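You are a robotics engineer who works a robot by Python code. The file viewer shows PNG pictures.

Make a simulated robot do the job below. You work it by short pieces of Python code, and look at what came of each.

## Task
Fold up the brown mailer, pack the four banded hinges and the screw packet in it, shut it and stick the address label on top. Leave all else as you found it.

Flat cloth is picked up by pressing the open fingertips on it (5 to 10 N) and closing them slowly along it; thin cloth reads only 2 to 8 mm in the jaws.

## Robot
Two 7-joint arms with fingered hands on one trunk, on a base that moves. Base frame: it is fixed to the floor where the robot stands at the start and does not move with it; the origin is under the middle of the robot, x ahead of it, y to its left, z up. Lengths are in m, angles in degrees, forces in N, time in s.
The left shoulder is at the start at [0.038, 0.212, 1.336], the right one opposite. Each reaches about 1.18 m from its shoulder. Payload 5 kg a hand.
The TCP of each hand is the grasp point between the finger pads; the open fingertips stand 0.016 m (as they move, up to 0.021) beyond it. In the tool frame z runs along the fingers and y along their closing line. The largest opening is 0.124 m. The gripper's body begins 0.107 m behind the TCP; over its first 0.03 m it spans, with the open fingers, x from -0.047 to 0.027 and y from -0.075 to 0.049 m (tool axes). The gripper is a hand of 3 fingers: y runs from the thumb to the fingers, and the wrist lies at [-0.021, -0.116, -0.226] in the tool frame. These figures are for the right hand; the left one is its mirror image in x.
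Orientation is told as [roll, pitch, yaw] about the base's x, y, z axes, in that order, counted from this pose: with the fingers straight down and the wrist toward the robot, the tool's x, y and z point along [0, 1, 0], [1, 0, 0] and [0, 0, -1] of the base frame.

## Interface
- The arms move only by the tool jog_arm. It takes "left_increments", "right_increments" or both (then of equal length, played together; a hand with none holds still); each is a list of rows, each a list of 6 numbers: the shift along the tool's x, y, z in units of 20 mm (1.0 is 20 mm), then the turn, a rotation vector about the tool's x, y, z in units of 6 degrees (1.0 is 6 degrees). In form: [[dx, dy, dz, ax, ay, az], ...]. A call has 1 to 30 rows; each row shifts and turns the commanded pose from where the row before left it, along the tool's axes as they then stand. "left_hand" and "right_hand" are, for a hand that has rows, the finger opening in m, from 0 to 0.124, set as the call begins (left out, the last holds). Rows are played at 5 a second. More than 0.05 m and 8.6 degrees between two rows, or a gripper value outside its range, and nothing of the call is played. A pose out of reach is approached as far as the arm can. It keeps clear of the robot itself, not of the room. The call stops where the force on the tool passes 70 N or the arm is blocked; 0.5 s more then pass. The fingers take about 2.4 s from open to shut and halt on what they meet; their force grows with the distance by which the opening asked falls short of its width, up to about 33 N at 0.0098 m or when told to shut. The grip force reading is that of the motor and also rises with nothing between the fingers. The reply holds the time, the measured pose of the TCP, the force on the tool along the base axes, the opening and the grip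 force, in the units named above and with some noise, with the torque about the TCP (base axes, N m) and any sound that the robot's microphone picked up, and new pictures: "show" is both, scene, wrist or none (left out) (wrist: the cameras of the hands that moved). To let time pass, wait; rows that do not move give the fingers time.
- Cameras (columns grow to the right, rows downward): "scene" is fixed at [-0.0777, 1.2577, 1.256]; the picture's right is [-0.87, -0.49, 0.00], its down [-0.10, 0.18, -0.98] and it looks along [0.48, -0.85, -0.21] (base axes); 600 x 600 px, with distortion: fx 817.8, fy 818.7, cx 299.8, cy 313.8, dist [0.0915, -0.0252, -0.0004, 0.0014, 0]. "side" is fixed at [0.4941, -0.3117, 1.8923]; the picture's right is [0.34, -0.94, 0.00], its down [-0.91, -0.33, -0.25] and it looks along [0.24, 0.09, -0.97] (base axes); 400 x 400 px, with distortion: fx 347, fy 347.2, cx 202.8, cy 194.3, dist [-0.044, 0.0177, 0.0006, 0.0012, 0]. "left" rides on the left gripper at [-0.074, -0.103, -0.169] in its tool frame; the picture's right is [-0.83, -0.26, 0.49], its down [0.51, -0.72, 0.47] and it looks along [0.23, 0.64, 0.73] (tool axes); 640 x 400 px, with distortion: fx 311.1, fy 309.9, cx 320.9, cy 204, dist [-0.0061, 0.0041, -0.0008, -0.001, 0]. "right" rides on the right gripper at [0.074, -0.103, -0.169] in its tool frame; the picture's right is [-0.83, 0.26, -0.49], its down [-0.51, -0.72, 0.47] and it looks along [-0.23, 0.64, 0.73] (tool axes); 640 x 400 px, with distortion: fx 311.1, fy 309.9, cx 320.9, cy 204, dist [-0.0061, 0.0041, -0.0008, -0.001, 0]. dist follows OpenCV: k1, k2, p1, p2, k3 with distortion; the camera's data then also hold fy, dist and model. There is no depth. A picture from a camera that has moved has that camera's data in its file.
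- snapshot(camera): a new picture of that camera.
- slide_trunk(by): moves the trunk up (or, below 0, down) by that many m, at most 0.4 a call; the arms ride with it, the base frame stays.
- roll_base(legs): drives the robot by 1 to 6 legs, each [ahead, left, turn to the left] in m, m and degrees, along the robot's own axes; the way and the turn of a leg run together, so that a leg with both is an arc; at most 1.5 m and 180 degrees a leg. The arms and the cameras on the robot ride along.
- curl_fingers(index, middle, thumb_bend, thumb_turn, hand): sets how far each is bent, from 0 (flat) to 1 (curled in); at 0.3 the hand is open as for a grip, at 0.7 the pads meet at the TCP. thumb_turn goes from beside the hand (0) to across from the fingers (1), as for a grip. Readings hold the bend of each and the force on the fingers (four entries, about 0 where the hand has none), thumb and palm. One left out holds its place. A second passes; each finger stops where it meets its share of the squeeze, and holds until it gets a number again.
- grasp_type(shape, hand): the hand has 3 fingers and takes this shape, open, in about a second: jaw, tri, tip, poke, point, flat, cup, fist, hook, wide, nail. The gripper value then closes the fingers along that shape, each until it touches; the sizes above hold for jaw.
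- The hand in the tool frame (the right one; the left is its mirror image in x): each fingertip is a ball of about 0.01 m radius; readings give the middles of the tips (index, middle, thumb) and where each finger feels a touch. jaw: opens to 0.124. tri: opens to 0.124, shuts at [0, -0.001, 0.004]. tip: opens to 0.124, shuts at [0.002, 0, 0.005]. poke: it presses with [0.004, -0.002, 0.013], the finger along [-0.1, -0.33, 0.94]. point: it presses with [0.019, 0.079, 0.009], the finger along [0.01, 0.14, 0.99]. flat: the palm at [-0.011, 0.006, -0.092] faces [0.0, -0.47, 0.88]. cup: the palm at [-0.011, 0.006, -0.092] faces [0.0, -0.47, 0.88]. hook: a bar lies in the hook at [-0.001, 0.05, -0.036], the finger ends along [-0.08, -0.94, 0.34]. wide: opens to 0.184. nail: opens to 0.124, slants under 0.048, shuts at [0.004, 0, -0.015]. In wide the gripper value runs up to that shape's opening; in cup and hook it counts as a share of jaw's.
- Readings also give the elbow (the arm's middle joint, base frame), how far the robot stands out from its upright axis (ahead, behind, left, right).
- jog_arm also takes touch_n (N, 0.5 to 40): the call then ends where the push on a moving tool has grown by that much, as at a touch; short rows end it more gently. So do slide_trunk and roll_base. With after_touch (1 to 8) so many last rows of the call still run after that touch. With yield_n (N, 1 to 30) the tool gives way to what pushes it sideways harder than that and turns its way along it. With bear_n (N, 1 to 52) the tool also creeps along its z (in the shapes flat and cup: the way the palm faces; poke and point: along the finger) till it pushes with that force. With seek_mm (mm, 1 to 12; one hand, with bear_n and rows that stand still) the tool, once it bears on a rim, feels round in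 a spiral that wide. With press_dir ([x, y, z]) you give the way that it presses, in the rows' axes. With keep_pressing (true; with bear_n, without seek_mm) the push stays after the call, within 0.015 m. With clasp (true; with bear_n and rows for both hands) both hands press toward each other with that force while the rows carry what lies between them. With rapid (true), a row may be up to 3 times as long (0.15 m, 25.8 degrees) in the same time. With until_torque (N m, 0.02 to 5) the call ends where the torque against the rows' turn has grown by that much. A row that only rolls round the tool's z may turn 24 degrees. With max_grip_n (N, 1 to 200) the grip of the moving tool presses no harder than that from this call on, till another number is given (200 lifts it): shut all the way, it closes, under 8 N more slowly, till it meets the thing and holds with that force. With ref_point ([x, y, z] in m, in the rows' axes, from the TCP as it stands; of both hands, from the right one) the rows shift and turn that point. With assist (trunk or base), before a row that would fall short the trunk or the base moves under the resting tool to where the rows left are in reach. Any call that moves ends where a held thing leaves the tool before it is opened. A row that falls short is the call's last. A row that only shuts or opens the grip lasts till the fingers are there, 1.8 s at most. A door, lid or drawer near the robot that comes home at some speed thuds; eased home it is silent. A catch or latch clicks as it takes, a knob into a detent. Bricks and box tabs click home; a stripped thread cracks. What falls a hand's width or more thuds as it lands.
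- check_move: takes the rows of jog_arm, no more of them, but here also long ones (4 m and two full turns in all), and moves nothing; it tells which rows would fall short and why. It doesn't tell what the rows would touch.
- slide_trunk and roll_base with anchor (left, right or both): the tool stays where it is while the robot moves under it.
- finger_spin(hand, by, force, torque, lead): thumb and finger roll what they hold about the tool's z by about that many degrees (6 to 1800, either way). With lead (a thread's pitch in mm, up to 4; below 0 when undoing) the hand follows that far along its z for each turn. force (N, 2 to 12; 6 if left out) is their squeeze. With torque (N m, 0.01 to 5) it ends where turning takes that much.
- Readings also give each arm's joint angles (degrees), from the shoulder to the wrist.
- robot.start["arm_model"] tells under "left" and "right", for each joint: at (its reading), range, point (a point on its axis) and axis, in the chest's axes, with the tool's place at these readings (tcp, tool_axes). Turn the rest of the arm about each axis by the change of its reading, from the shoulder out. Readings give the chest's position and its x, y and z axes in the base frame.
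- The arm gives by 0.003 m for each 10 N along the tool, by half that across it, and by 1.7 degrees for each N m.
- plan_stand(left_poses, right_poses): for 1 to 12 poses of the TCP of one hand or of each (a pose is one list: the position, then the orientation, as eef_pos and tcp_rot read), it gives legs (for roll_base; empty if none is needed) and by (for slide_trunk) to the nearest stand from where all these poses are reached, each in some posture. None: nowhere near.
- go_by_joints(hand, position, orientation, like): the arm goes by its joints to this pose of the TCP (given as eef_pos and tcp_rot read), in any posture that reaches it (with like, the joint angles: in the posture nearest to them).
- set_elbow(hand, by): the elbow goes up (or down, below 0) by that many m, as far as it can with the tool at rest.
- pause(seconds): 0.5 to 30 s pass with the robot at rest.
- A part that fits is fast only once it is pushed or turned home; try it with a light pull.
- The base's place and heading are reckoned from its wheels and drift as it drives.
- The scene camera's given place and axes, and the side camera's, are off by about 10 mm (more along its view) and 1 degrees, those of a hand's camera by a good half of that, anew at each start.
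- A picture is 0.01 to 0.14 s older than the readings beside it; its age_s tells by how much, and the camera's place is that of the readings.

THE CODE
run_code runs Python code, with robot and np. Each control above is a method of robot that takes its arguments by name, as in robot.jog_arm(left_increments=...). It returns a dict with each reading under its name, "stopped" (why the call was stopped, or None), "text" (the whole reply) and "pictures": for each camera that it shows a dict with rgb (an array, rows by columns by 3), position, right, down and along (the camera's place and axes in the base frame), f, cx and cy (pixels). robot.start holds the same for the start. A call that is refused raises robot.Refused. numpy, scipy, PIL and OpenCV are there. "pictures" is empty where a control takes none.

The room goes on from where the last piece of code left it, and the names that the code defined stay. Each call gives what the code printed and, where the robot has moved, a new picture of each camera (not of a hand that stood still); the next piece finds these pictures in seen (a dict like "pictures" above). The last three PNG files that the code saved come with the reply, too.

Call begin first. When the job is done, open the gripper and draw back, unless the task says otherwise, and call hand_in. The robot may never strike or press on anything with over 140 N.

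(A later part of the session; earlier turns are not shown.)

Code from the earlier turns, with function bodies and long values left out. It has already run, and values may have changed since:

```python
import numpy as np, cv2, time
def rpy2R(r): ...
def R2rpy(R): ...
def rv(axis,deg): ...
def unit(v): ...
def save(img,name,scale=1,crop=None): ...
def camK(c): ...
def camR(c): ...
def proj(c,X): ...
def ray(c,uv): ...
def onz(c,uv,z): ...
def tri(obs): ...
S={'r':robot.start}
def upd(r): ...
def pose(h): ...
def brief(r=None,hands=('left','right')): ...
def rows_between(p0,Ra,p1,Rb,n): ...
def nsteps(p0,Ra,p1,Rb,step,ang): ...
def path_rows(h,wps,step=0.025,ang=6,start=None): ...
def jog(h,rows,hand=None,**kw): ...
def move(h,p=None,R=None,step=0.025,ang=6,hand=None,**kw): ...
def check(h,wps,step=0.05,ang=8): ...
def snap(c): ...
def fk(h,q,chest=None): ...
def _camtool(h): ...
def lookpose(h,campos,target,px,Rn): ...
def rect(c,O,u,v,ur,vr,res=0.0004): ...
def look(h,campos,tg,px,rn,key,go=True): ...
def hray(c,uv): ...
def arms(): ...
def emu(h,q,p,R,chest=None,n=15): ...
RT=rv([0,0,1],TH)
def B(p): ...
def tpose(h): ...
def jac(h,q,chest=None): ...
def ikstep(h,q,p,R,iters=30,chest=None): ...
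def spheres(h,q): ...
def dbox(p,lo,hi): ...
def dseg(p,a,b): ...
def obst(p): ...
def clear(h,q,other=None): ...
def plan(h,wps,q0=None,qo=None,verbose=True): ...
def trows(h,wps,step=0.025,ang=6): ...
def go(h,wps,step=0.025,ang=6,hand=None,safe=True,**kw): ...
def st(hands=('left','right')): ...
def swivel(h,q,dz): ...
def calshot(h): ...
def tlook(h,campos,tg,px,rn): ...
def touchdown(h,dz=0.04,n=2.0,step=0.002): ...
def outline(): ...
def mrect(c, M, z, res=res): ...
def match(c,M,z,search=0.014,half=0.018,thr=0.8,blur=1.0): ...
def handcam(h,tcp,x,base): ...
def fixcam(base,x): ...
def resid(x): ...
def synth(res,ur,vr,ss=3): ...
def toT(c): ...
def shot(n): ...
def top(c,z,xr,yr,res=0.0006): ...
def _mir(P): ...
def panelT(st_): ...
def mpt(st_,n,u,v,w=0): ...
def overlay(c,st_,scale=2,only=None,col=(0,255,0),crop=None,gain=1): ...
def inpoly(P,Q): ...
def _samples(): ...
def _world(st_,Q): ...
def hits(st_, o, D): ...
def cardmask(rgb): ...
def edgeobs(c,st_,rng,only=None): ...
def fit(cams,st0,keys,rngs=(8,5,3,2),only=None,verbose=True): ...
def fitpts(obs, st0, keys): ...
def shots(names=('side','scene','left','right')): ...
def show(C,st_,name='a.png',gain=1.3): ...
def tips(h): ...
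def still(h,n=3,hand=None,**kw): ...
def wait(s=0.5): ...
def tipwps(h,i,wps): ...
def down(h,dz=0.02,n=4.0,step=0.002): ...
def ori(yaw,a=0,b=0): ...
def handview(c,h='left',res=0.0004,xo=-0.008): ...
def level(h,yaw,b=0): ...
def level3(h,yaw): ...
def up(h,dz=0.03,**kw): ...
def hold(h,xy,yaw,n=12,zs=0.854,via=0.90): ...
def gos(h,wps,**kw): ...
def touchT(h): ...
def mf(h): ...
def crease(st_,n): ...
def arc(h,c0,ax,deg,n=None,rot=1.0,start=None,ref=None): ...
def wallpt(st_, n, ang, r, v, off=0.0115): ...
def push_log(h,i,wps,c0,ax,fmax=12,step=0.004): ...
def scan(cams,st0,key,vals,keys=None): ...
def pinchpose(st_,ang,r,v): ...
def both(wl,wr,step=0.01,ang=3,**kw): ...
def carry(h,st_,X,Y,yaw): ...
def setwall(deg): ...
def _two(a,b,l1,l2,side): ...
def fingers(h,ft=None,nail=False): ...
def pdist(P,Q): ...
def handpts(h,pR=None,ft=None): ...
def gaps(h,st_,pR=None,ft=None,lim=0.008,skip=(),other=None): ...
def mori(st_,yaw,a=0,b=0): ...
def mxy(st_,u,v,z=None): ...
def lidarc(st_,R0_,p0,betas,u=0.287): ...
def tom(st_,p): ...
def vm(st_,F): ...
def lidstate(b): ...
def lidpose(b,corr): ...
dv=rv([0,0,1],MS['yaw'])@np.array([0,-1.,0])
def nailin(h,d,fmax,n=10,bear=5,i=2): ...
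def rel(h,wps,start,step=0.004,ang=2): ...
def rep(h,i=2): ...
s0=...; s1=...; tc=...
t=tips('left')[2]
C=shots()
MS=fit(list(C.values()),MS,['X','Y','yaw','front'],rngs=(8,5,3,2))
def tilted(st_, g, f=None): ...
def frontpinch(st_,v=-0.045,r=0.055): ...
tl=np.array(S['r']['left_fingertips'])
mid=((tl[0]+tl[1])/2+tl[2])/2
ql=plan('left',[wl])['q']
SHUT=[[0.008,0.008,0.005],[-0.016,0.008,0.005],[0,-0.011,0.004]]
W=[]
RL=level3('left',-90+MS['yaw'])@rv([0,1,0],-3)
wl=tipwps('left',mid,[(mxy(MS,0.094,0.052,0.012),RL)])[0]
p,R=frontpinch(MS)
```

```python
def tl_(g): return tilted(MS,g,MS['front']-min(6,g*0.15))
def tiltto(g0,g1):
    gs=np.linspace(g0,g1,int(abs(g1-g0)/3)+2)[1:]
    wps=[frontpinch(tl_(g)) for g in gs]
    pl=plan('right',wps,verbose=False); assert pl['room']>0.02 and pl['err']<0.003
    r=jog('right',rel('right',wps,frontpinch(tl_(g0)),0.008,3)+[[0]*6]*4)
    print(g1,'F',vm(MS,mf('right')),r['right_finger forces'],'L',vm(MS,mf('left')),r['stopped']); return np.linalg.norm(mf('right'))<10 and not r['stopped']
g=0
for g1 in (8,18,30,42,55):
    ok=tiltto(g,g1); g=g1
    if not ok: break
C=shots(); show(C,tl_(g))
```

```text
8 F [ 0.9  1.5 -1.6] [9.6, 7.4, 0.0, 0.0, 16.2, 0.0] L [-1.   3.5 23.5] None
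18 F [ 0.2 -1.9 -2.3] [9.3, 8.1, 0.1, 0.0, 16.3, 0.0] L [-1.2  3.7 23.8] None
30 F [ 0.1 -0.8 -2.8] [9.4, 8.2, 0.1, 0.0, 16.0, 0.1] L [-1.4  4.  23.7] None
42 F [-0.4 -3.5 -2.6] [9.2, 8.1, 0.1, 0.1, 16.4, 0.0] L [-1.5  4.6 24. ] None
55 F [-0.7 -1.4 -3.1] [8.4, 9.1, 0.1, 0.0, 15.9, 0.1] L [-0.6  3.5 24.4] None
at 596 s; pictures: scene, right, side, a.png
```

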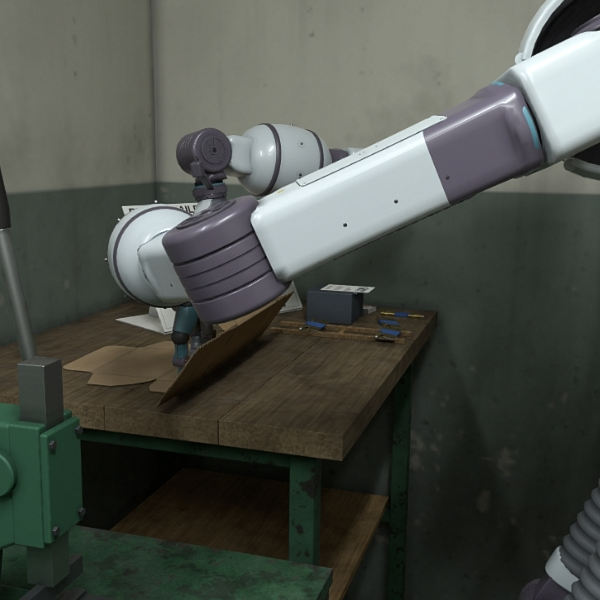

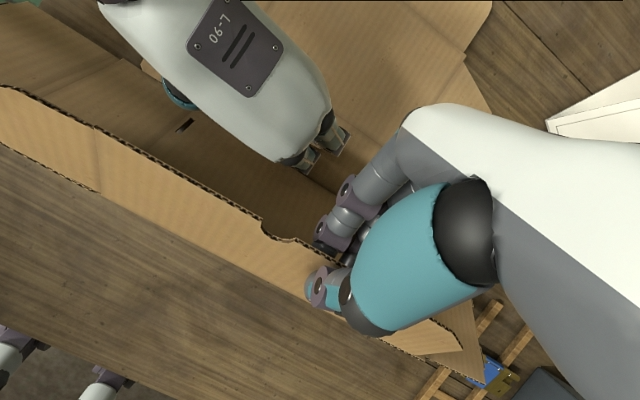

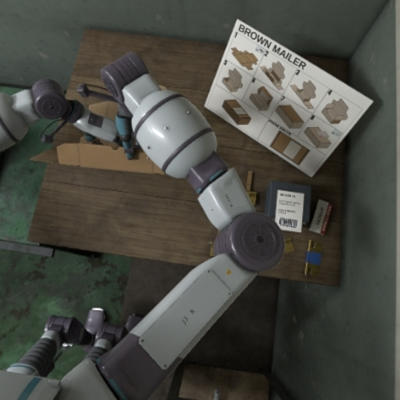

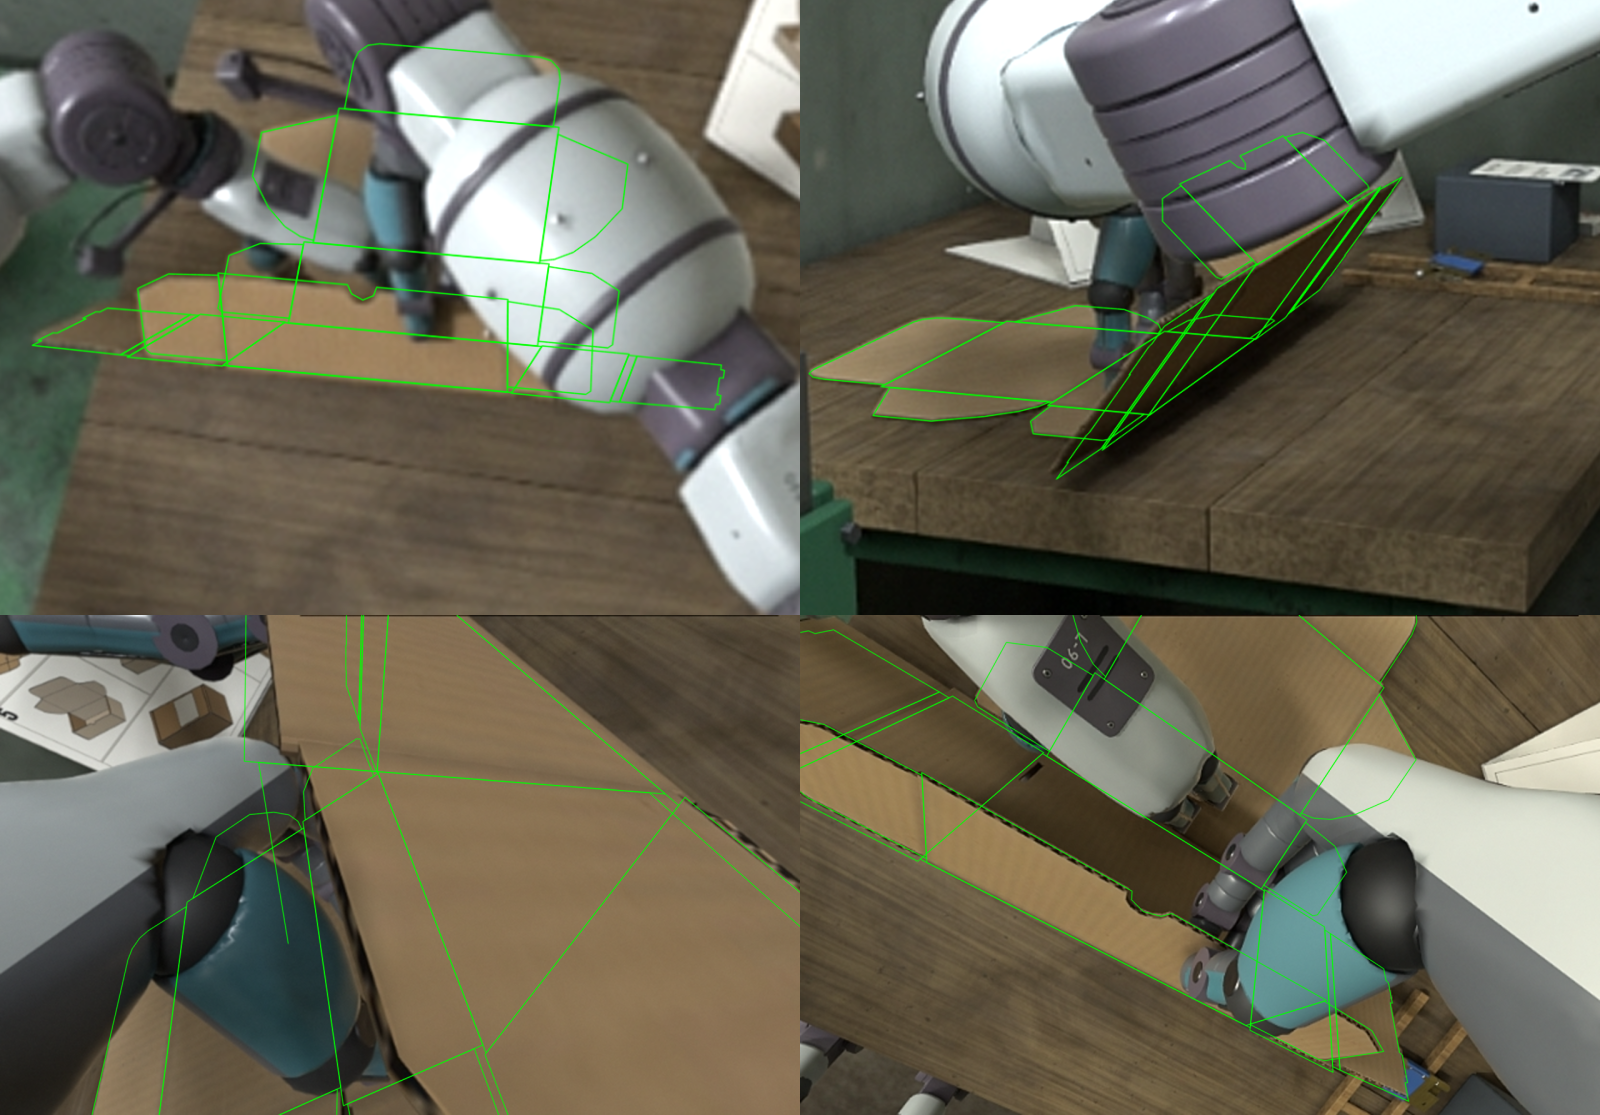

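```python
tiltto(55,42); tiltto(42,30)
p,R=tpose('left'); gos('left',[(p+[0,0,0.04],R),(p+[0,0.05,0.14],R),(p+[0.0,0.14,0.16],R)],step=0.015)
tiltto(30,15); tiltto(15,0)
C=shots(); cams=list(C.values()); m=scan(cams,MS,'back',np.arange(10,45,2.5)); m=fit(cams,m,['X','Y','yaw','front','back','lid','tuck'],rngs=(8,5,3,2)); show(C,m)
```

```text
42 F [-0.2  0.8 -1.6] [8.2, 9.1, 0.1, 0.0, 16.1, 0.0] L [-0.7  3.5 24.2] None
30 F [ 0.6 -0.  -1.2] [8.4, 9.4, 0.0, 0.1, 16.8, 0.1] L [-1.   3.3 24.5] None
15 F [ 0.   0.1 -0.2] [10.2, 8.2, 0.1, 0.0, 18.2, 0.0] L [-0.1  0.1 -0.2] None
0 F [-0.1  0.2  0.1] [9.7, 8.3, 0.0, 0.0, 18.3, 0.1] L [0.3 0.1 0.3] None
scan back best 27.5 [0, 27, 47, 40, 24, 72, 86, 89, 73, 63, 50, 42, 41, 37]
fit {'X': 0.7023, 'Y': -0.125, 'yaw': -0.8, 'front': 92.9, 'back': 23.3, 'lid': 0.1, 'tuck': -1.1} n [276, 436, 216, 199] med 0.42
at 612 s; pictures: scene, right, left, side, a.png
```

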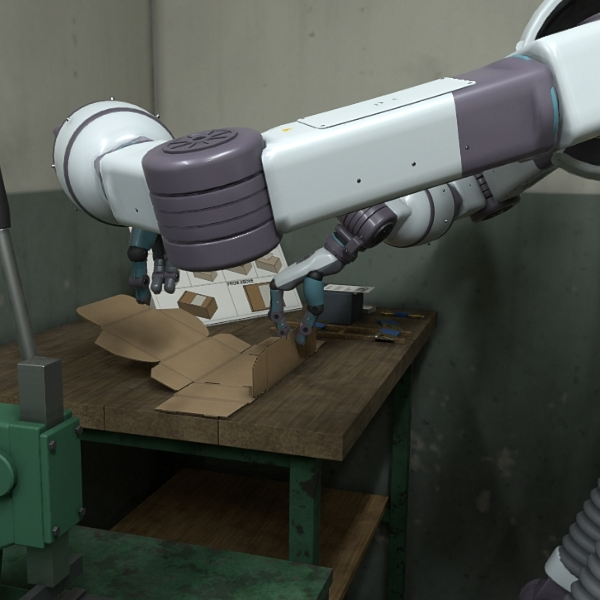

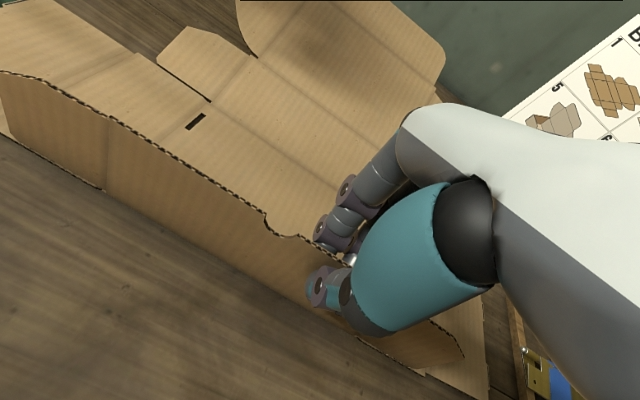

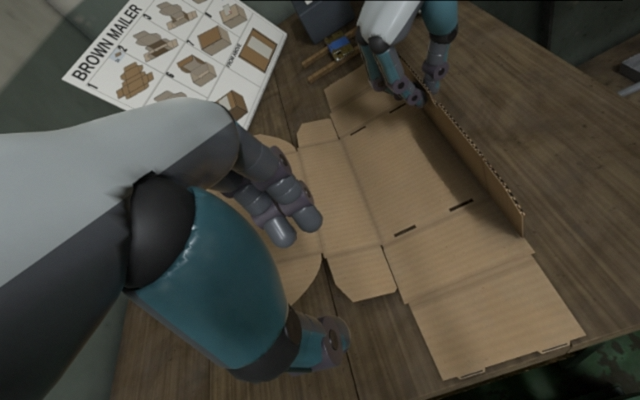

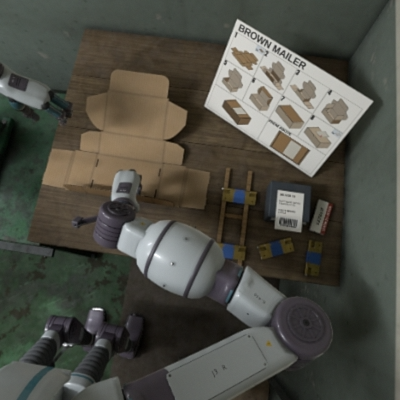

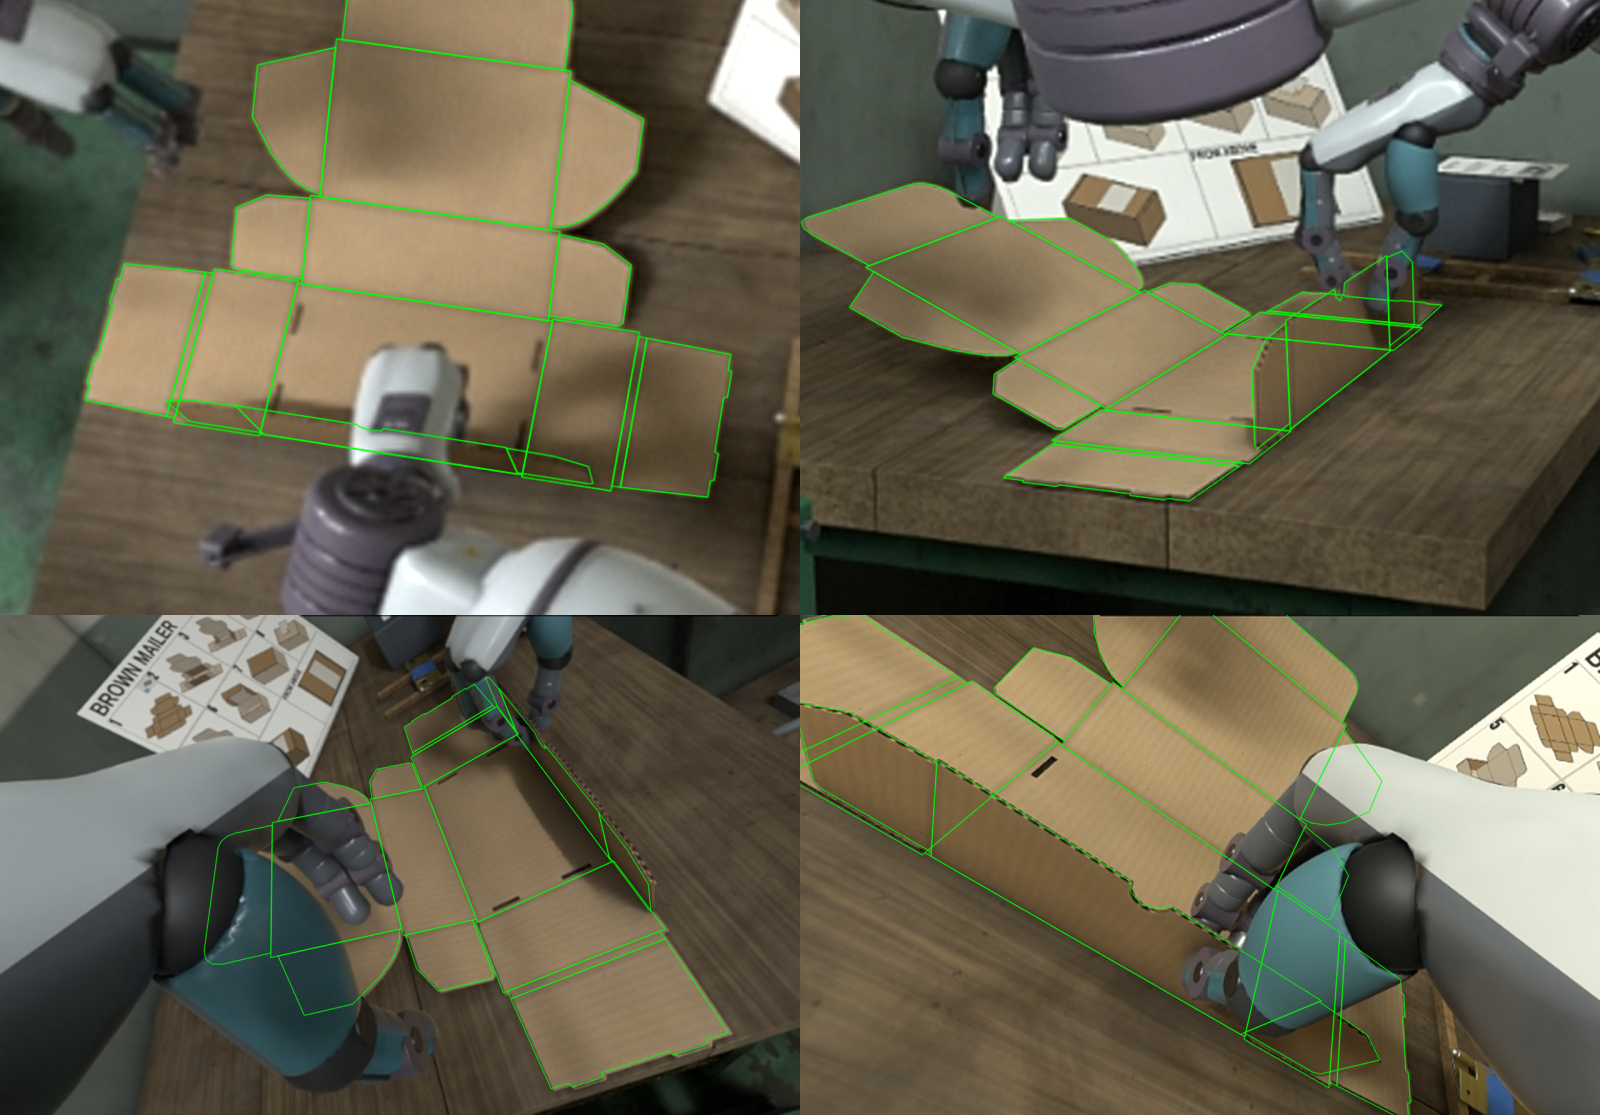

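```python
MS={**m,'front':88.5,'lid':0,'tuck':0}
def forkR(st_,phi,delta,psi=0):
    ph=np.radians(phi); y=np.array([np.sin(ph),0,-np.cos(ph)]); z=np.array([0,-1.,0]); R=np.array([np.cross(y,z),y,z]).T
    return rv([0,0,1],st_['yaw']+psi)@rv([1,0,0],delta)@R
still('left',5,0.06); FL=np.array(S['r']['left_fingertips']); fm=(FL[0]+FL[1])/2
def lst(b): return {**MS,'back':b,'lid':min(11,max(0,(b-23)*0.6))}
def forkpose(b,v=0.085,phi=None,delta=12,u=0.212,off=0.0125):
    s2=lst(b); th=b+s2['lid']; phi=np.interp(th,[23,60,90,131],[32,60,82,100]) if phi is None else phi
    R=forkR(MS,phi,delta); return (mpt(s2,'lid',u,v,-off)-R@fm,R)
RH=mori(MS,8,-3); FR=[[0.0088,0.0708,0.004],[-0.016,0.0706,0.0046],[0.0002,-0.0716,0.0021]]; fr=(np.array(FR[0])+FR[1])/2
wr=tipwps('right',fr,[(mxy(MS,-0.02,-0.03,0.012),RH)])[0]; qr=plan('right',[wr])['q']
for delta in (0,12,25):
    print('delta',delta)
    W=[forkpose(23,0.20,delta=delta,off=0.02)]
    for b in (23,45,70,95,110,121):
        w=forkpose(b,delta=delta); W.append(w); print(b,gaps('left',lst(b),w,lim=0.01,other=handpts('right',wr,FR)),gaps('right',lst(b),wr,FR,lim=0.015,skip=('idxtip','midtip','idx2','mid2')))
    plan('left',W,qo=qr)
```

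```text
plan right: err 0.0000 room 0.080 ('upper', 'rack') other 0.252 ('palm', 'palm') jmarg 10(j4) q=[60, 61, -78, 134, 15, -70, 74] elbow=[ 0.33 -0.61  1.15]
delta 0
23 {'lid': ('idxtip', -1), 'dustL': ('idx0', 3)} {'front': ('idx0', 12), 'table': ('thbtip', -3)}
45 {'lid': ('idxtip', 0), 'dustL': ('idx0', 4)} {'front': ('idx0', 12), 'table': ('thbtip', -3)}
70 {'lid': ('midtip', -1), 'dustL': ('mid2', 4)} {'front': ('idx0', 12), 'table': ('thbtip', -3)}
95 {'lid': ('midtip', -3), 'dustL': ('mid2', 2)} {'front': ('idx0', 12), 'table': ('thbtip', -3)}
110 {'lid': ('midtip', -4), 'dustL': ('mid2', 1)} {'front': ('idx0', 12), 'table': ('thbtip', -3)}
121 {'lid': ('midtip', -5), 'dustL': ('mid2', -1)} {'front': ('idx0', 12), 'lid': ('mid0', 14), 'table': ('thbtip', -3)}
plan left: err 0.0001 room -0.052 ('fore', 'press') other 0.177 ('palm', 'palm') jmarg 31(j4) q=[76, 49, -108, 113, 88, 39, 50] elbow=[0.43 0.56 1.16]
delta 12
23 {'lid': ('idxtip', -1), 'dustL': ('idx0', -11)} {'front': ('idx0', 12), 'table': ('thbtip', -3)}
45 {'lid': ('idxtip', 0), 'dustL': ('idx0', -5)} {'front': ('idx0', 12), 'table': ('thbtip', -3)}
70 {'lid': ('midtip', -1), 'dustL': ('idx0', 1)} {'front': ('idx0', 12), 'table': ('thbtip', -3)}
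95 {'lid': ('midtip', -3), 'dustL': ('mid2', 1)} {'front': ('idx0', 12), 'table': ('thbtip', -3)}
110 {'lid': ('midtip', -4), 'dustL': ('mid2', 0)} {'front': ('idx0', 12), 'table': ('thbtip', -3)}
121 {'lid': ('midtip', -5), 'dustL': ('mid2', -1)} {'front': ('idx0', 12), 'lid': ('mid0', 14), 'table': ('thbtip', -3)}
plan left: err 0.0001 room -0.019 ('fore', 'press') other 0.177 ('palm', 'palm') jmarg 26(j4) q=[36, 47, -54, 118, 7, -3, 111] elbow=[0.28 0.55 1.02]
delta 25
23 {'lid': ('idxtip', -1), 'dustL': ('idx0', -11)} {'front': ('idx0', 12), 'table': ('thbtip', -3)}
45 {'lid': ('midtip', 0), 'dustL': ('mid0', -9)} {'front': ('idx0', 12), 'table': ('thbtip', -3)}
70 {'lid': ('midtip', -1), 'dustL': ('mid0', 2)} {'front': ('idx0', 12), 'table': ('thbtip', -3)}
95 {'lid': ('midtip', -2), 'dustL': ('midtip', 0)} {'front': ('idx0', 12), 'table': ('thbtip', -3)}
110 {'lid': ('midtip', -4), 'dustL': ('midtip', -1)} {'front': ('idx0', 12), 'table': ('thbtip', -3)}
121 {'lid': ('midtip', -5), 'dustL': ('midtip', -1)} {'front': ('idx0', 12), 'lid': ('mid0', 14), 'table': ('thbtip', -3)}
plan left: err 0.0002 room 0.006 ('fore', 'lever') other 0.174 ('palm', 'palm') jmarg 21(j4) q=[51, 52, -68, 123, 4, -16, 115] elbow=[0.33 0.58 1.08]
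at 613 s; pictures: scene, side
```

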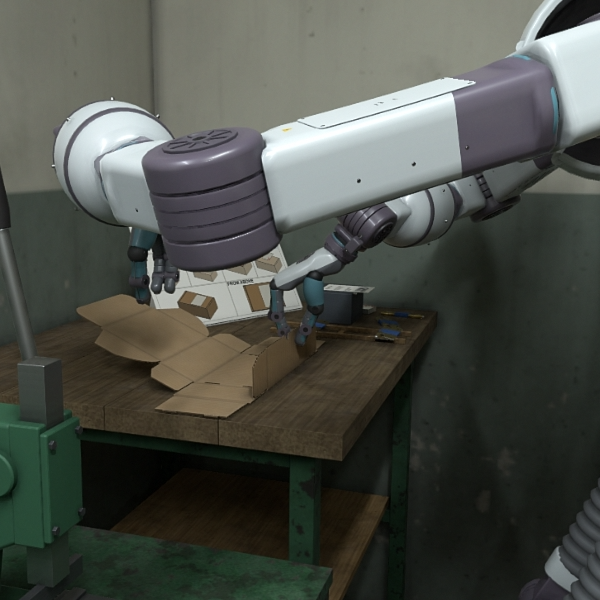

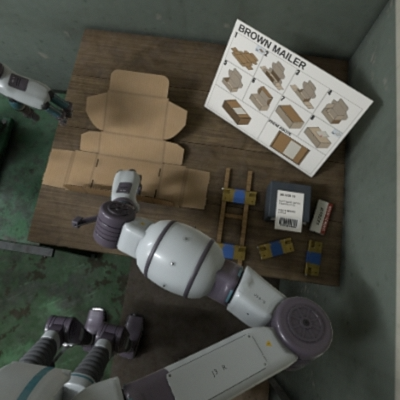

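```python
upd(robot.curl_fingers(index=0.8,middle=0.8,thumb_bend=0.0,thumb_turn=0.5,hand='left')); wait(1); FL=np.array(S['r']['left_fingertips']); print(FL); fm=(FL[0]+FL[1])/2
def lst(b): return {**MS,'back':b,'lid':min(18,max(0,(b-23)*0.7)),'tuck':min(5,max(0,(b-23)*0.2))}
def hookpose(b,u=0.317,v=-0.01,off=0.012,s2=None):
    s2=s2 or lst(b); R=mori(MS,-15,np.interp(b,[23,120],[5,-12])); return (mpt(s2,'tuck',u,v,-off)-R@fm,R)
FR=[[0.007,0.0289,0.0046],[-0.0151,0.0303,0.0052],[-0.0004,-0.0313,0.0024]]; fr=((np.array(FR[0])+FR[1])/2+FR[2])/2
RH=mori(MS,80,-2); wr=tipwps('right',fr,[(mxy(MS,-0.005,-0.215,0.012),RH)])[0]; qr=plan('right',[(mxy(MS,-0.06,-0.05,0.12),mori(MS,0)),(mxy(MS,-0.005,-0.215,0.12),RH),wr])['q']
w0=hookpose(23,0.36,off=0.03); W=[(w0[0]+[-0.02,0.05,0.13],w0[1]),(w0[0]+[0,0,0.09],w0[1]),w0]
for b in (23,45,70,95,110,121):
    w=hookpose(b); W.append(w); print(b,gaps('left',lst(b),w,lim=0.01,other=handpts('right',wr,FR)),gaps('right',lst(b),wr,FR,lim=0.015))
plan('left',W,qo=qr)
```

```text
[[-0.009  -0.0136 -0.0174]
 [ 0.0141 -0.011  -0.0192]
 [-0.0848 -0.0926 -0.036 ]]
plan right: err 0.0000 room 0.066 ('upper', 'rack') other 0.222 ('palm', 'palm') jmarg 7(j4) q=[69, 70, -74, 99, 112, -52, -67] elbow=[ 0.31 -0.64  1.22]
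23 {'tuck': ('idxtip', -1)} {'sideR': ('idxtip', 1), 'stripR': ('midtip', 0), 'innerR': ('midtip', 0), 'table': ('midtip', 2)}
45 {'tuck': ('idxtip', -3)} {'sideR': ('idxtip', 1), 'stripR': ('midtip', 0), 'innerR': ('midtip', 0), 'table': ('midtip', 2)}
70 {'tuck': ('idxtip', -4)} {'sideR': ('idxtip', 1), 'stripR': ('midtip', 0), 'innerR': ('midtip', 0), 'table': ('midtip', 2)}
95 {'tuck': ('idxtip', -4)} {'sideR': ('idxtip', 1), 'stripR': ('midtip', 0), 'innerR': ('midtip', 0), 'table': ('midtip', 2)}
110 {'tuck': ('idxtip', -4)} {'bearR': ('mid1', 15), 'sideR': ('idxtip', 1), 'stripR': ('midtip', 0), 'innerR': ('midtip', 0), 'dustR': ('idx0', 8), 'table': ('midtip', 2)}
121 {'tuck': ('idxtip', -3)} {'bearR': ('mid1', 4), 'sideR': ('idxtip', 1), 'stripR': ('midtip', 0), 'innerR': ('midtip', 0), 'dustR': ('idx0', 1), 'table': ('midtip', 2)}
plan left: err 0.0001 room 0.050 ('fore', 'lever') other 0.200 ('palm', 'palm') jmarg 14(j4) q=[91, 20, -93, 130, 24, -95, 91] elbow=[0.59 0.35 1.21]
at 615 s; pictures: scene, left, side
```

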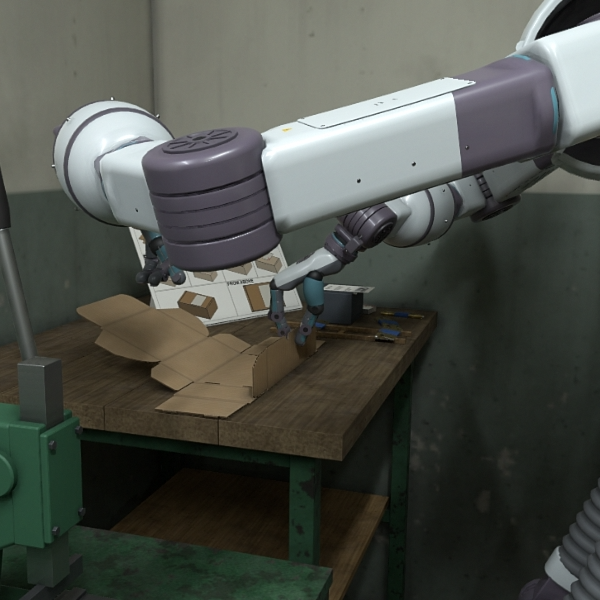

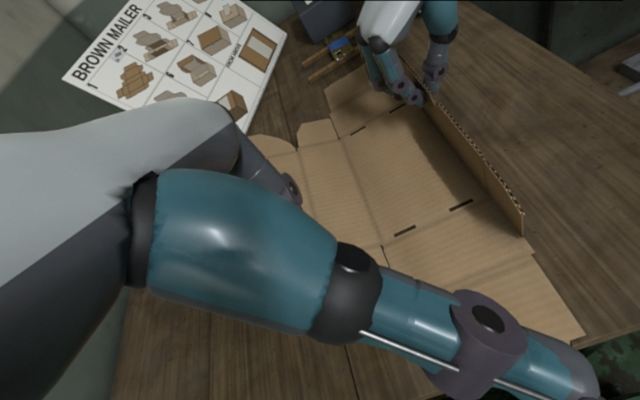

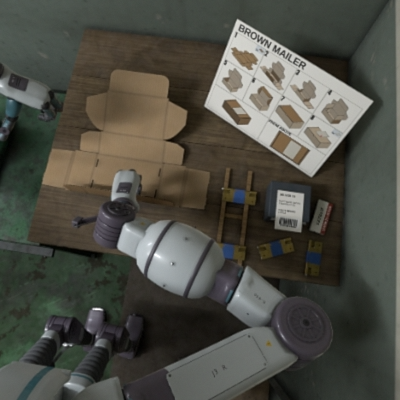

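```python
w0=hookpose(23,0.362,off=0.022)
gos('left',[(w0[0]+[-0.04,0.05,0.13],w0[1]),(w0[0]+[0,0,0.09],w0[1])])
C=shots(); m=fit(list(C.values()),MS,['X','Y','yaw','back','lid','tuck'],rngs=(5,3,2)); MS={**MS,**{k:m[k] for k in ('X','Y','yaw')}}
w0=hookpose(23,0.362,off=0.022,s2=m); w1=hookpose(23,0.317,off=0.018,s2=m)
print(gaps('left',m,w0,lim=0.02),gaps('left',m,w1,lim=0.02))
gos('left',[w0,w1],step=0.01); st(('left',))
still('right',5,0.04,max_grip_n=200); up('right',0.06)
C=shots(); m=fit(list(C.values()),m,['X','Y','yaw','front','back','lid','tuck'],rngs=(5,3,2)); show(C,m)
```

```text
fit {'X': 0.7017, 'Y': -0.1239, 'yaw': -1.2, 'back': 23.5, 'lid': -0.7, 'tuck': -0.0} n [271, 438, 8, 177] med 0.37
{} {'tuck': ('idxtip', 5)}
t=623.6 stop=None
  L p=[ 1.0142 -0.1454  0.9165] rpy=[  0.1   5.2 -16.4] F=[-0.5 -0.6 -0.2] w=0.0990 g=0.1 ff=[0.1, 0.0, 0.0, 0.0, 0.0, 0.1] el=[0.6  0.2  1.21] q=[91, 2, -86, 48, 57, -56, 37]
  extra: {'right_touch': [[0.0078, 0.0009, 0.0039], [-0.0152, -0.0009, 0.0034], [-0.0003, -0.0028, 0.0029]]}
fit {'X': 0.702, 'Y': -0.1254, 'yaw': -1.0, 'front': 92.9, 'back': 22.5, 'lid': -0.4, 'tuck': -0.3} n [274, 482, 19, 216] med 0.39
at 628 s; pictures: scene, right, left, side, a.png
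```

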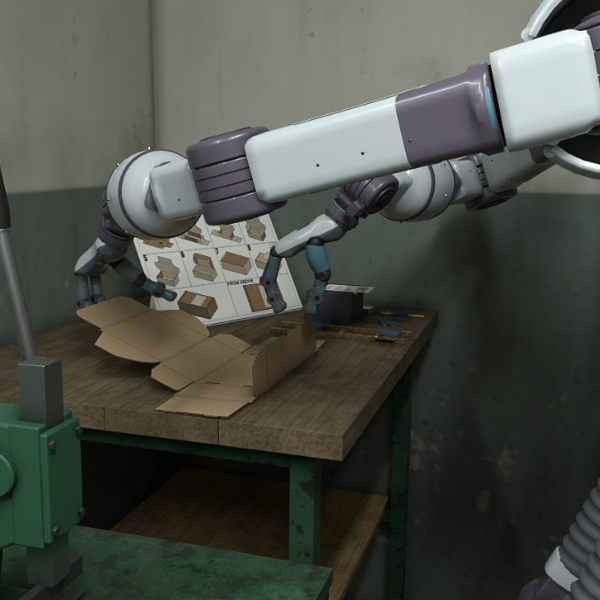

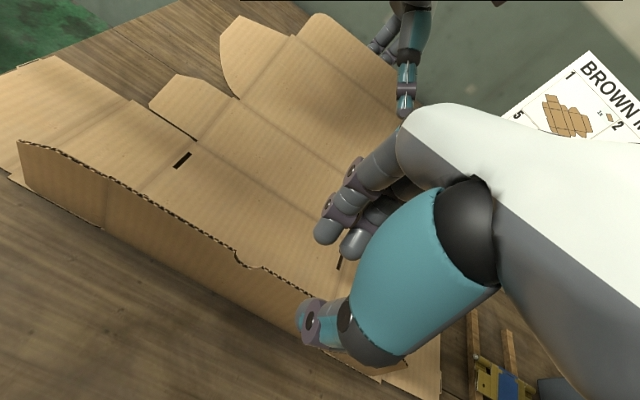

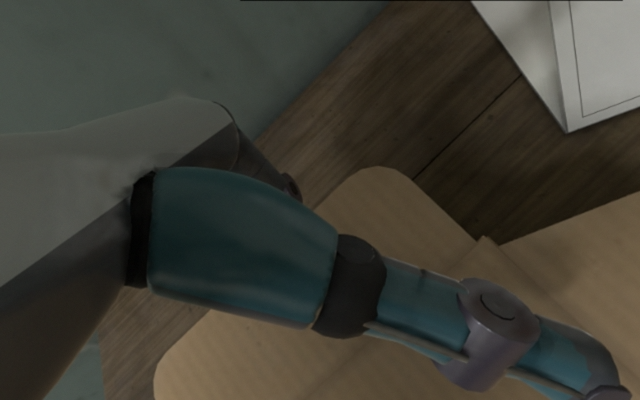

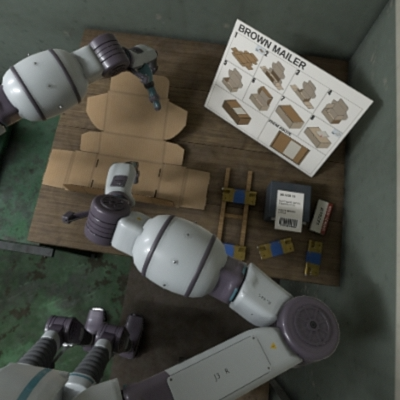

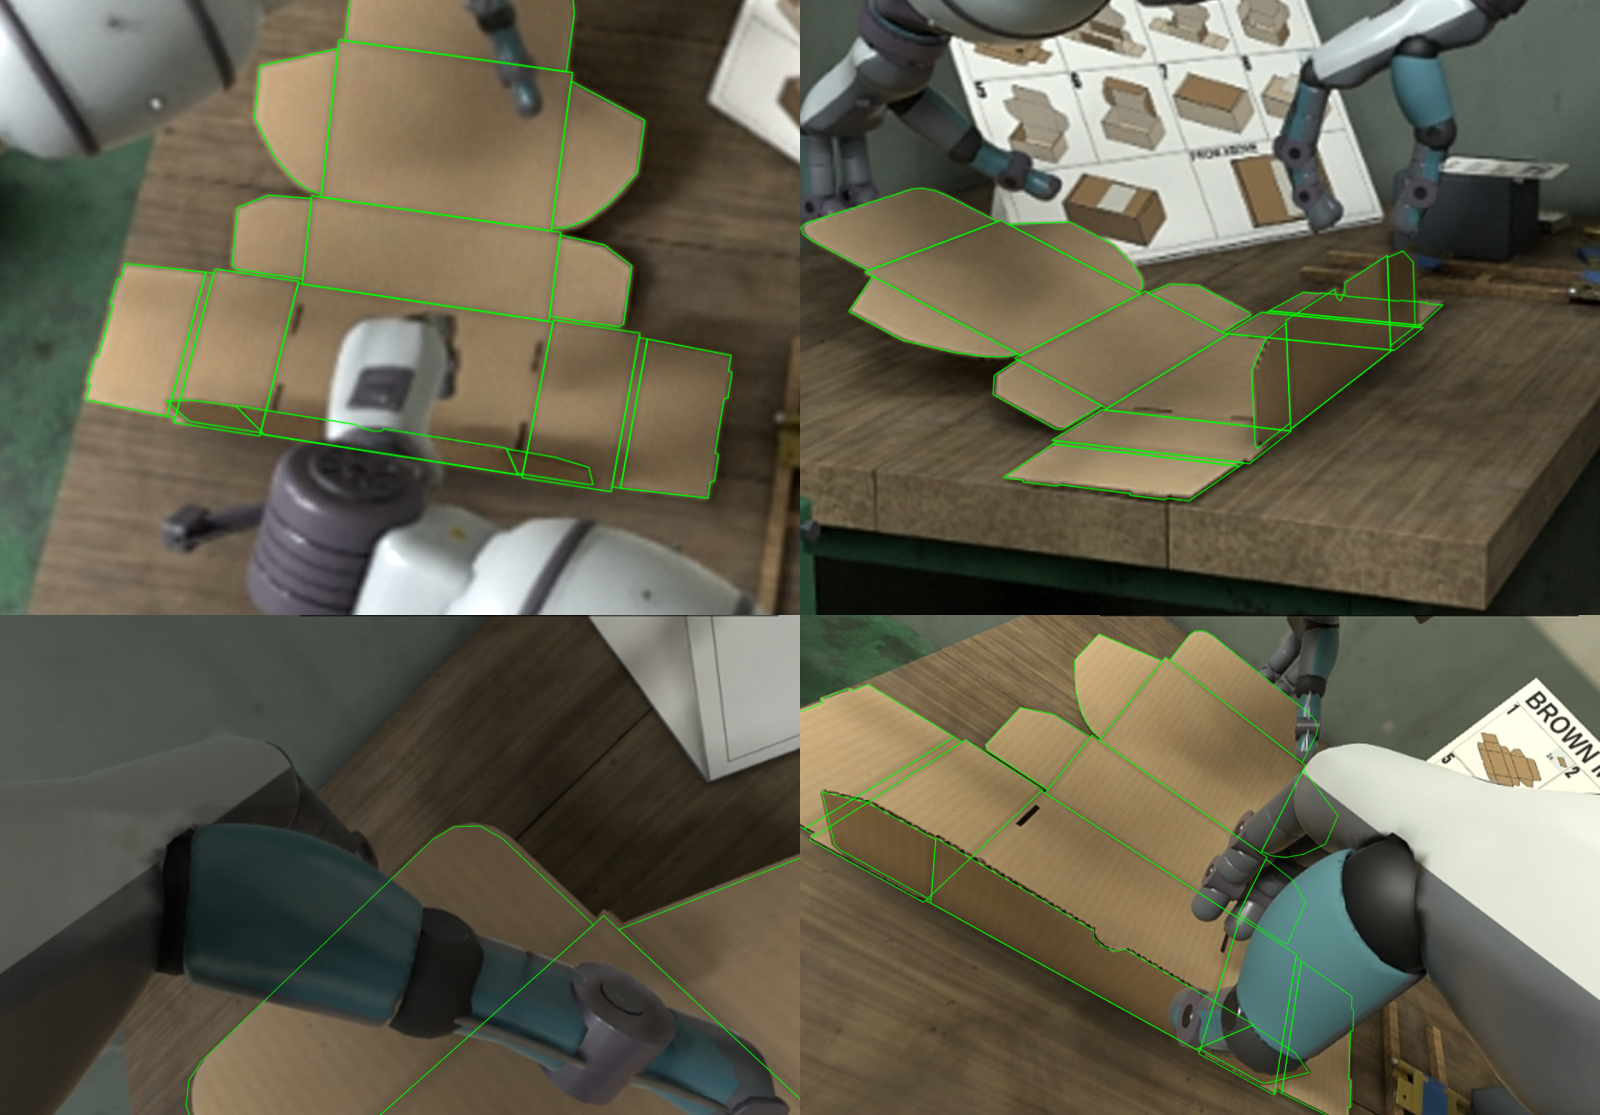

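```python
MS={**MS,**{k:m[k] for k in ('X','Y','yaw','front')}}
still('right',4,0.02); FR=np.array(S['r']['right_fingertips']); fr=((FR[0]+FR[1])/2+FR[2])/2
RH=mori(MS,80,-12)
w=tipwps('right',fr,[(mxy(MS,-0.03,-0.13,0.125),mori(MS,35,0)),(mxy(MS,-0.003,-0.218,0.12),RH),(mxy(MS,-0.003,-0.218,0.025),RH)])
print([gaps('right',MS,x,lim=0.02) for x in w], gaps('right',lst(122),w[-1],lim=0.03)); plan('right',w)
gos('right',w,step=0.02); down('right',0.02,3); still('right',6,bear_n=20,keep_pressing=True); st(('right',))
b=23
def swing(b0,b1):
    wps=[hookpose(x,off=0.014) for x in np.linspace(b0,b1,int(abs(b1-b0)/4)+2)[1:]]
    r=go('left',wps,step=0.012,ang=3); r=still('left',4); print(b1,'F',vm(MS,mf('left')),r['left_finger forces'],'R',vm(MS,mf('right')))
for b1 in (30,50,75,95):
    swing(b,b1); b=b1
    C=shots(('side','scene','right')); m=fit(list(C.values()),{**lst(b)},['X','Y','yaw','back','lid','tuck'],rngs=(12,8,5,3,2))
    if max(S['r']['left_finger forces'])<0.3: break
C=shots(); show(C,m)
```

```text
[{}, {}, {'stripR': ('idxtip', 18), 'innerR': ('thbtip', 9)}] {'bearR': ('mid1', 19), 'sideR': ('idxtip', 21), 'stripR': ('idxtip', 18), 'innerR': ('thbtip', 9), 'dustR': ('idx0', 16)}
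plan right: err 0.0000 room 0.064 ('upper', 'rack') other 0.149 ('palm', 'fore') jmarg 8(j4) q=[64, 71, -70, 96, 127, -52, -80] elbow=[ 0.29 -0.65  1.22]
touched tips z [0.8739 0.8736 0.8655] F [-0.0742 -0.1067 -0.18  ] [0.0, 0.1, 0.0, 0.1, 0.2, 0.0]
t=638.7 stop=None
  R p=[ 0.6939 -0.3444  0.8729] rpy=[  0.  -11.4  79. ] F=[-1.3 -4.3 16.2] w=0.0208 g=0.0 ff=[0.0, 0.1, 0.0, 0.0, 19.2, 0.0] el=[ 0.29 -0.64  1.22] q=[63, 70, -69, 95, 125, -52, -80]
  extra: {'right_still pressing with': 20, 'right_touch': [None, None, [0.0051, -0.0239, 0.0156]]}
30 F [ 0.2 -0.1 -0.2] [0.3, 0.0, 0.0, 0.0, 0.0, 0.0] R [-0.6 -2.4 18.7]
fit {'X': 0.7001, 'Y': -0.124, 'yaw': -0.9, 'back': 32.9, 'lid': 0.2, 'tuck': 1.6} n [347, 445, 287] med 0.37
50 F [ 0.8  0.  -0.2] [0.7, 0.0, 0.1, 0.1, 0.0, 0.0] R [-1.1 -2.2 19. ]
fit {'X': 0.6995, 'Y': -0.125, 'yaw': -0.6, 'back': 58.6, 'lid': 8.0, 'tuck': -1.9} n [370, 467, 349] med 0.34
75 F [ 0.6 -0.1  0. ] [0.8, 0.1, 0.0, 0.1, 0.0, 0.1] R [-1.3 -2.9 20.5]
fit {'X': 0.6987, 'Y': -0.1247, 'yaw': -0.5, 'back': 82.0, 'lid': 8.1, 'tuck': 1.8} n [450, 459, 337] med 0.37
95 F [ 0.4 -0.2  0.3] [0.6, 0.1, 0.0, 0.0, 0.0, 0.0] R [-1.1 -2.2 20.3]
fit {'X': 0.6985, 'Y': -0.1246, 'yaw': -0.3, 'back': 102.9, 'lid': 4.9, 'tuck': 4.3} n [270, 504, 321] med 0.39
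at 657 s; pictures: scene, right, left, side, a.png
```

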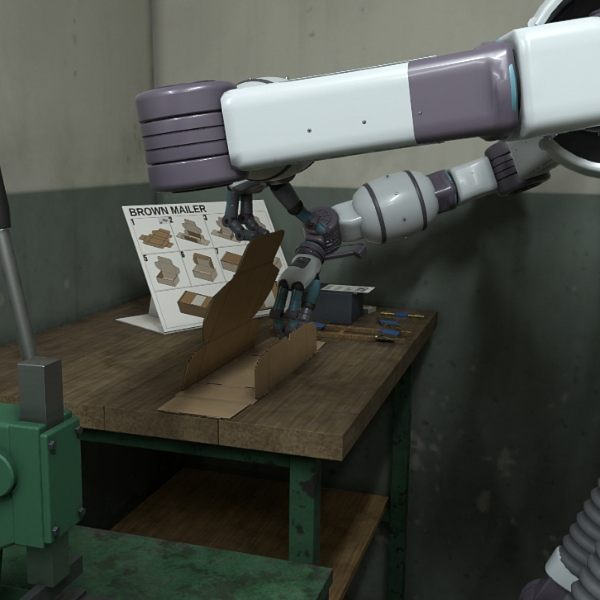

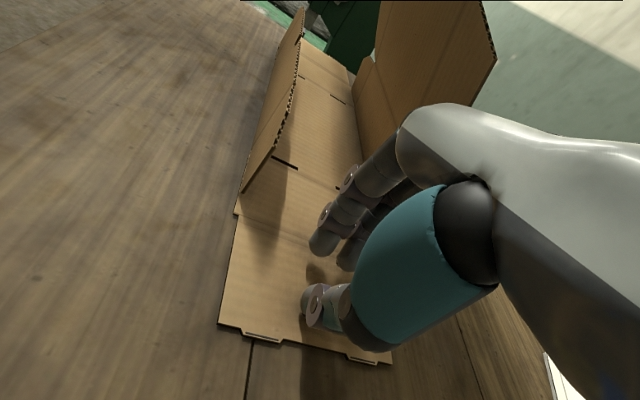

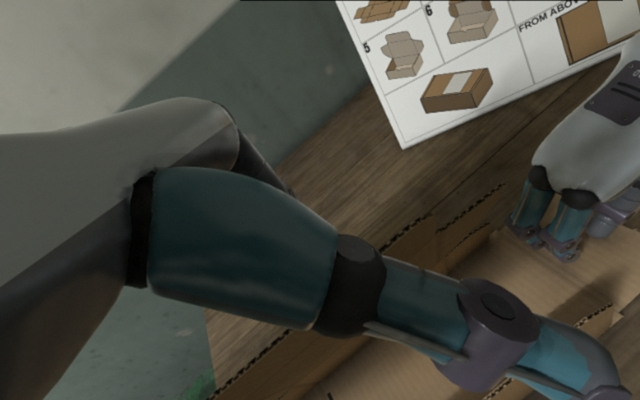

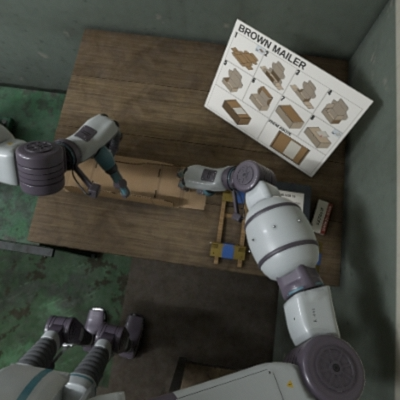

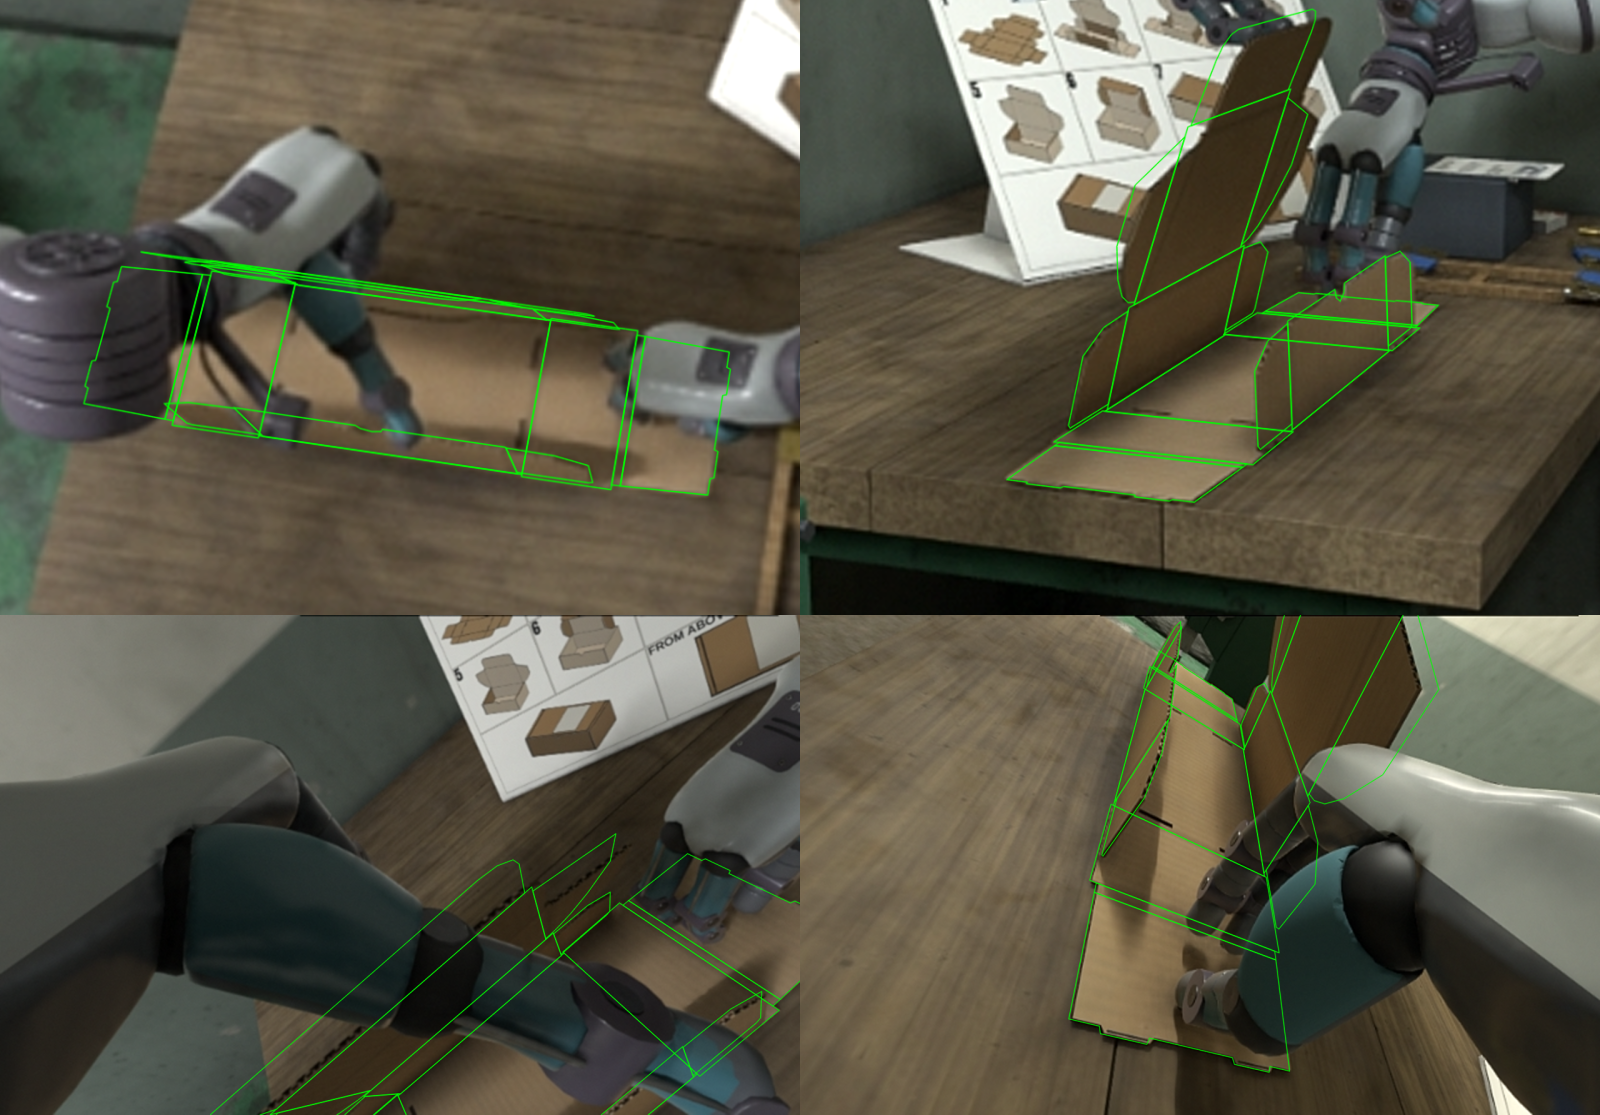

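```python
MS={**MS,**{k:m[k] for k in ('X','Y','yaw')}}
def lst(b): return {**MS,'back':b,'lid':8,'tuck':2}
swing(103,119)
C=shots(('side','scene','right')); m=fit(list(C.values()),lst(119),['X','Y','yaw','back','lid','tuck'],rngs=(8,5,3,2))
def lst(b): return {**MS,'back':b,'lid':np.interp(b,[88,119],[0,8]),'tuck':0}
swing(119,82)
C=shots(); cams=list(C.values()); m=scan(cams,{**MS,'lid':0,'tuck':0},'back',np.arange(78,104,2.)); m=fit(cams,m,['X','Y','yaw','front','back','lid','tuck'],rngs=(5,3,2)); show(C,m)
```

```text
119 F [0.5 0.  0.5] [0.5, 0.1, 0.0, 0.0, 0.1, 0.1] R [-1.1 -2.5 19.9]
fit {'X': 0.6995, 'Y': -0.1246, 'yaw': -0.3, 'back': 123.0, 'lid': 2.4, 'tuck': 5.2} n [261, 491, 330] med 0.37
82 F [ 0.2 -0.1  0.2] [0.0, 0.0, 0.0, 0.0, 0.0, 0.0] R [-1.  -1.9 19.8]
scan back best 88.0 [3, 16, 31, 54, 93, 163, 129, 55, 30, 18, 27, 13, 0]
fit {'X': 0.6986, 'Y': -0.1245, 'yaw': -0.3, 'front': 92.7, 'back': 88.1, 'lid': 1.0, 'tuck': 0.8} n [438, 461, 52, 331] med 0.40
at 667 s; pictures: scene, left, side, a.png
```

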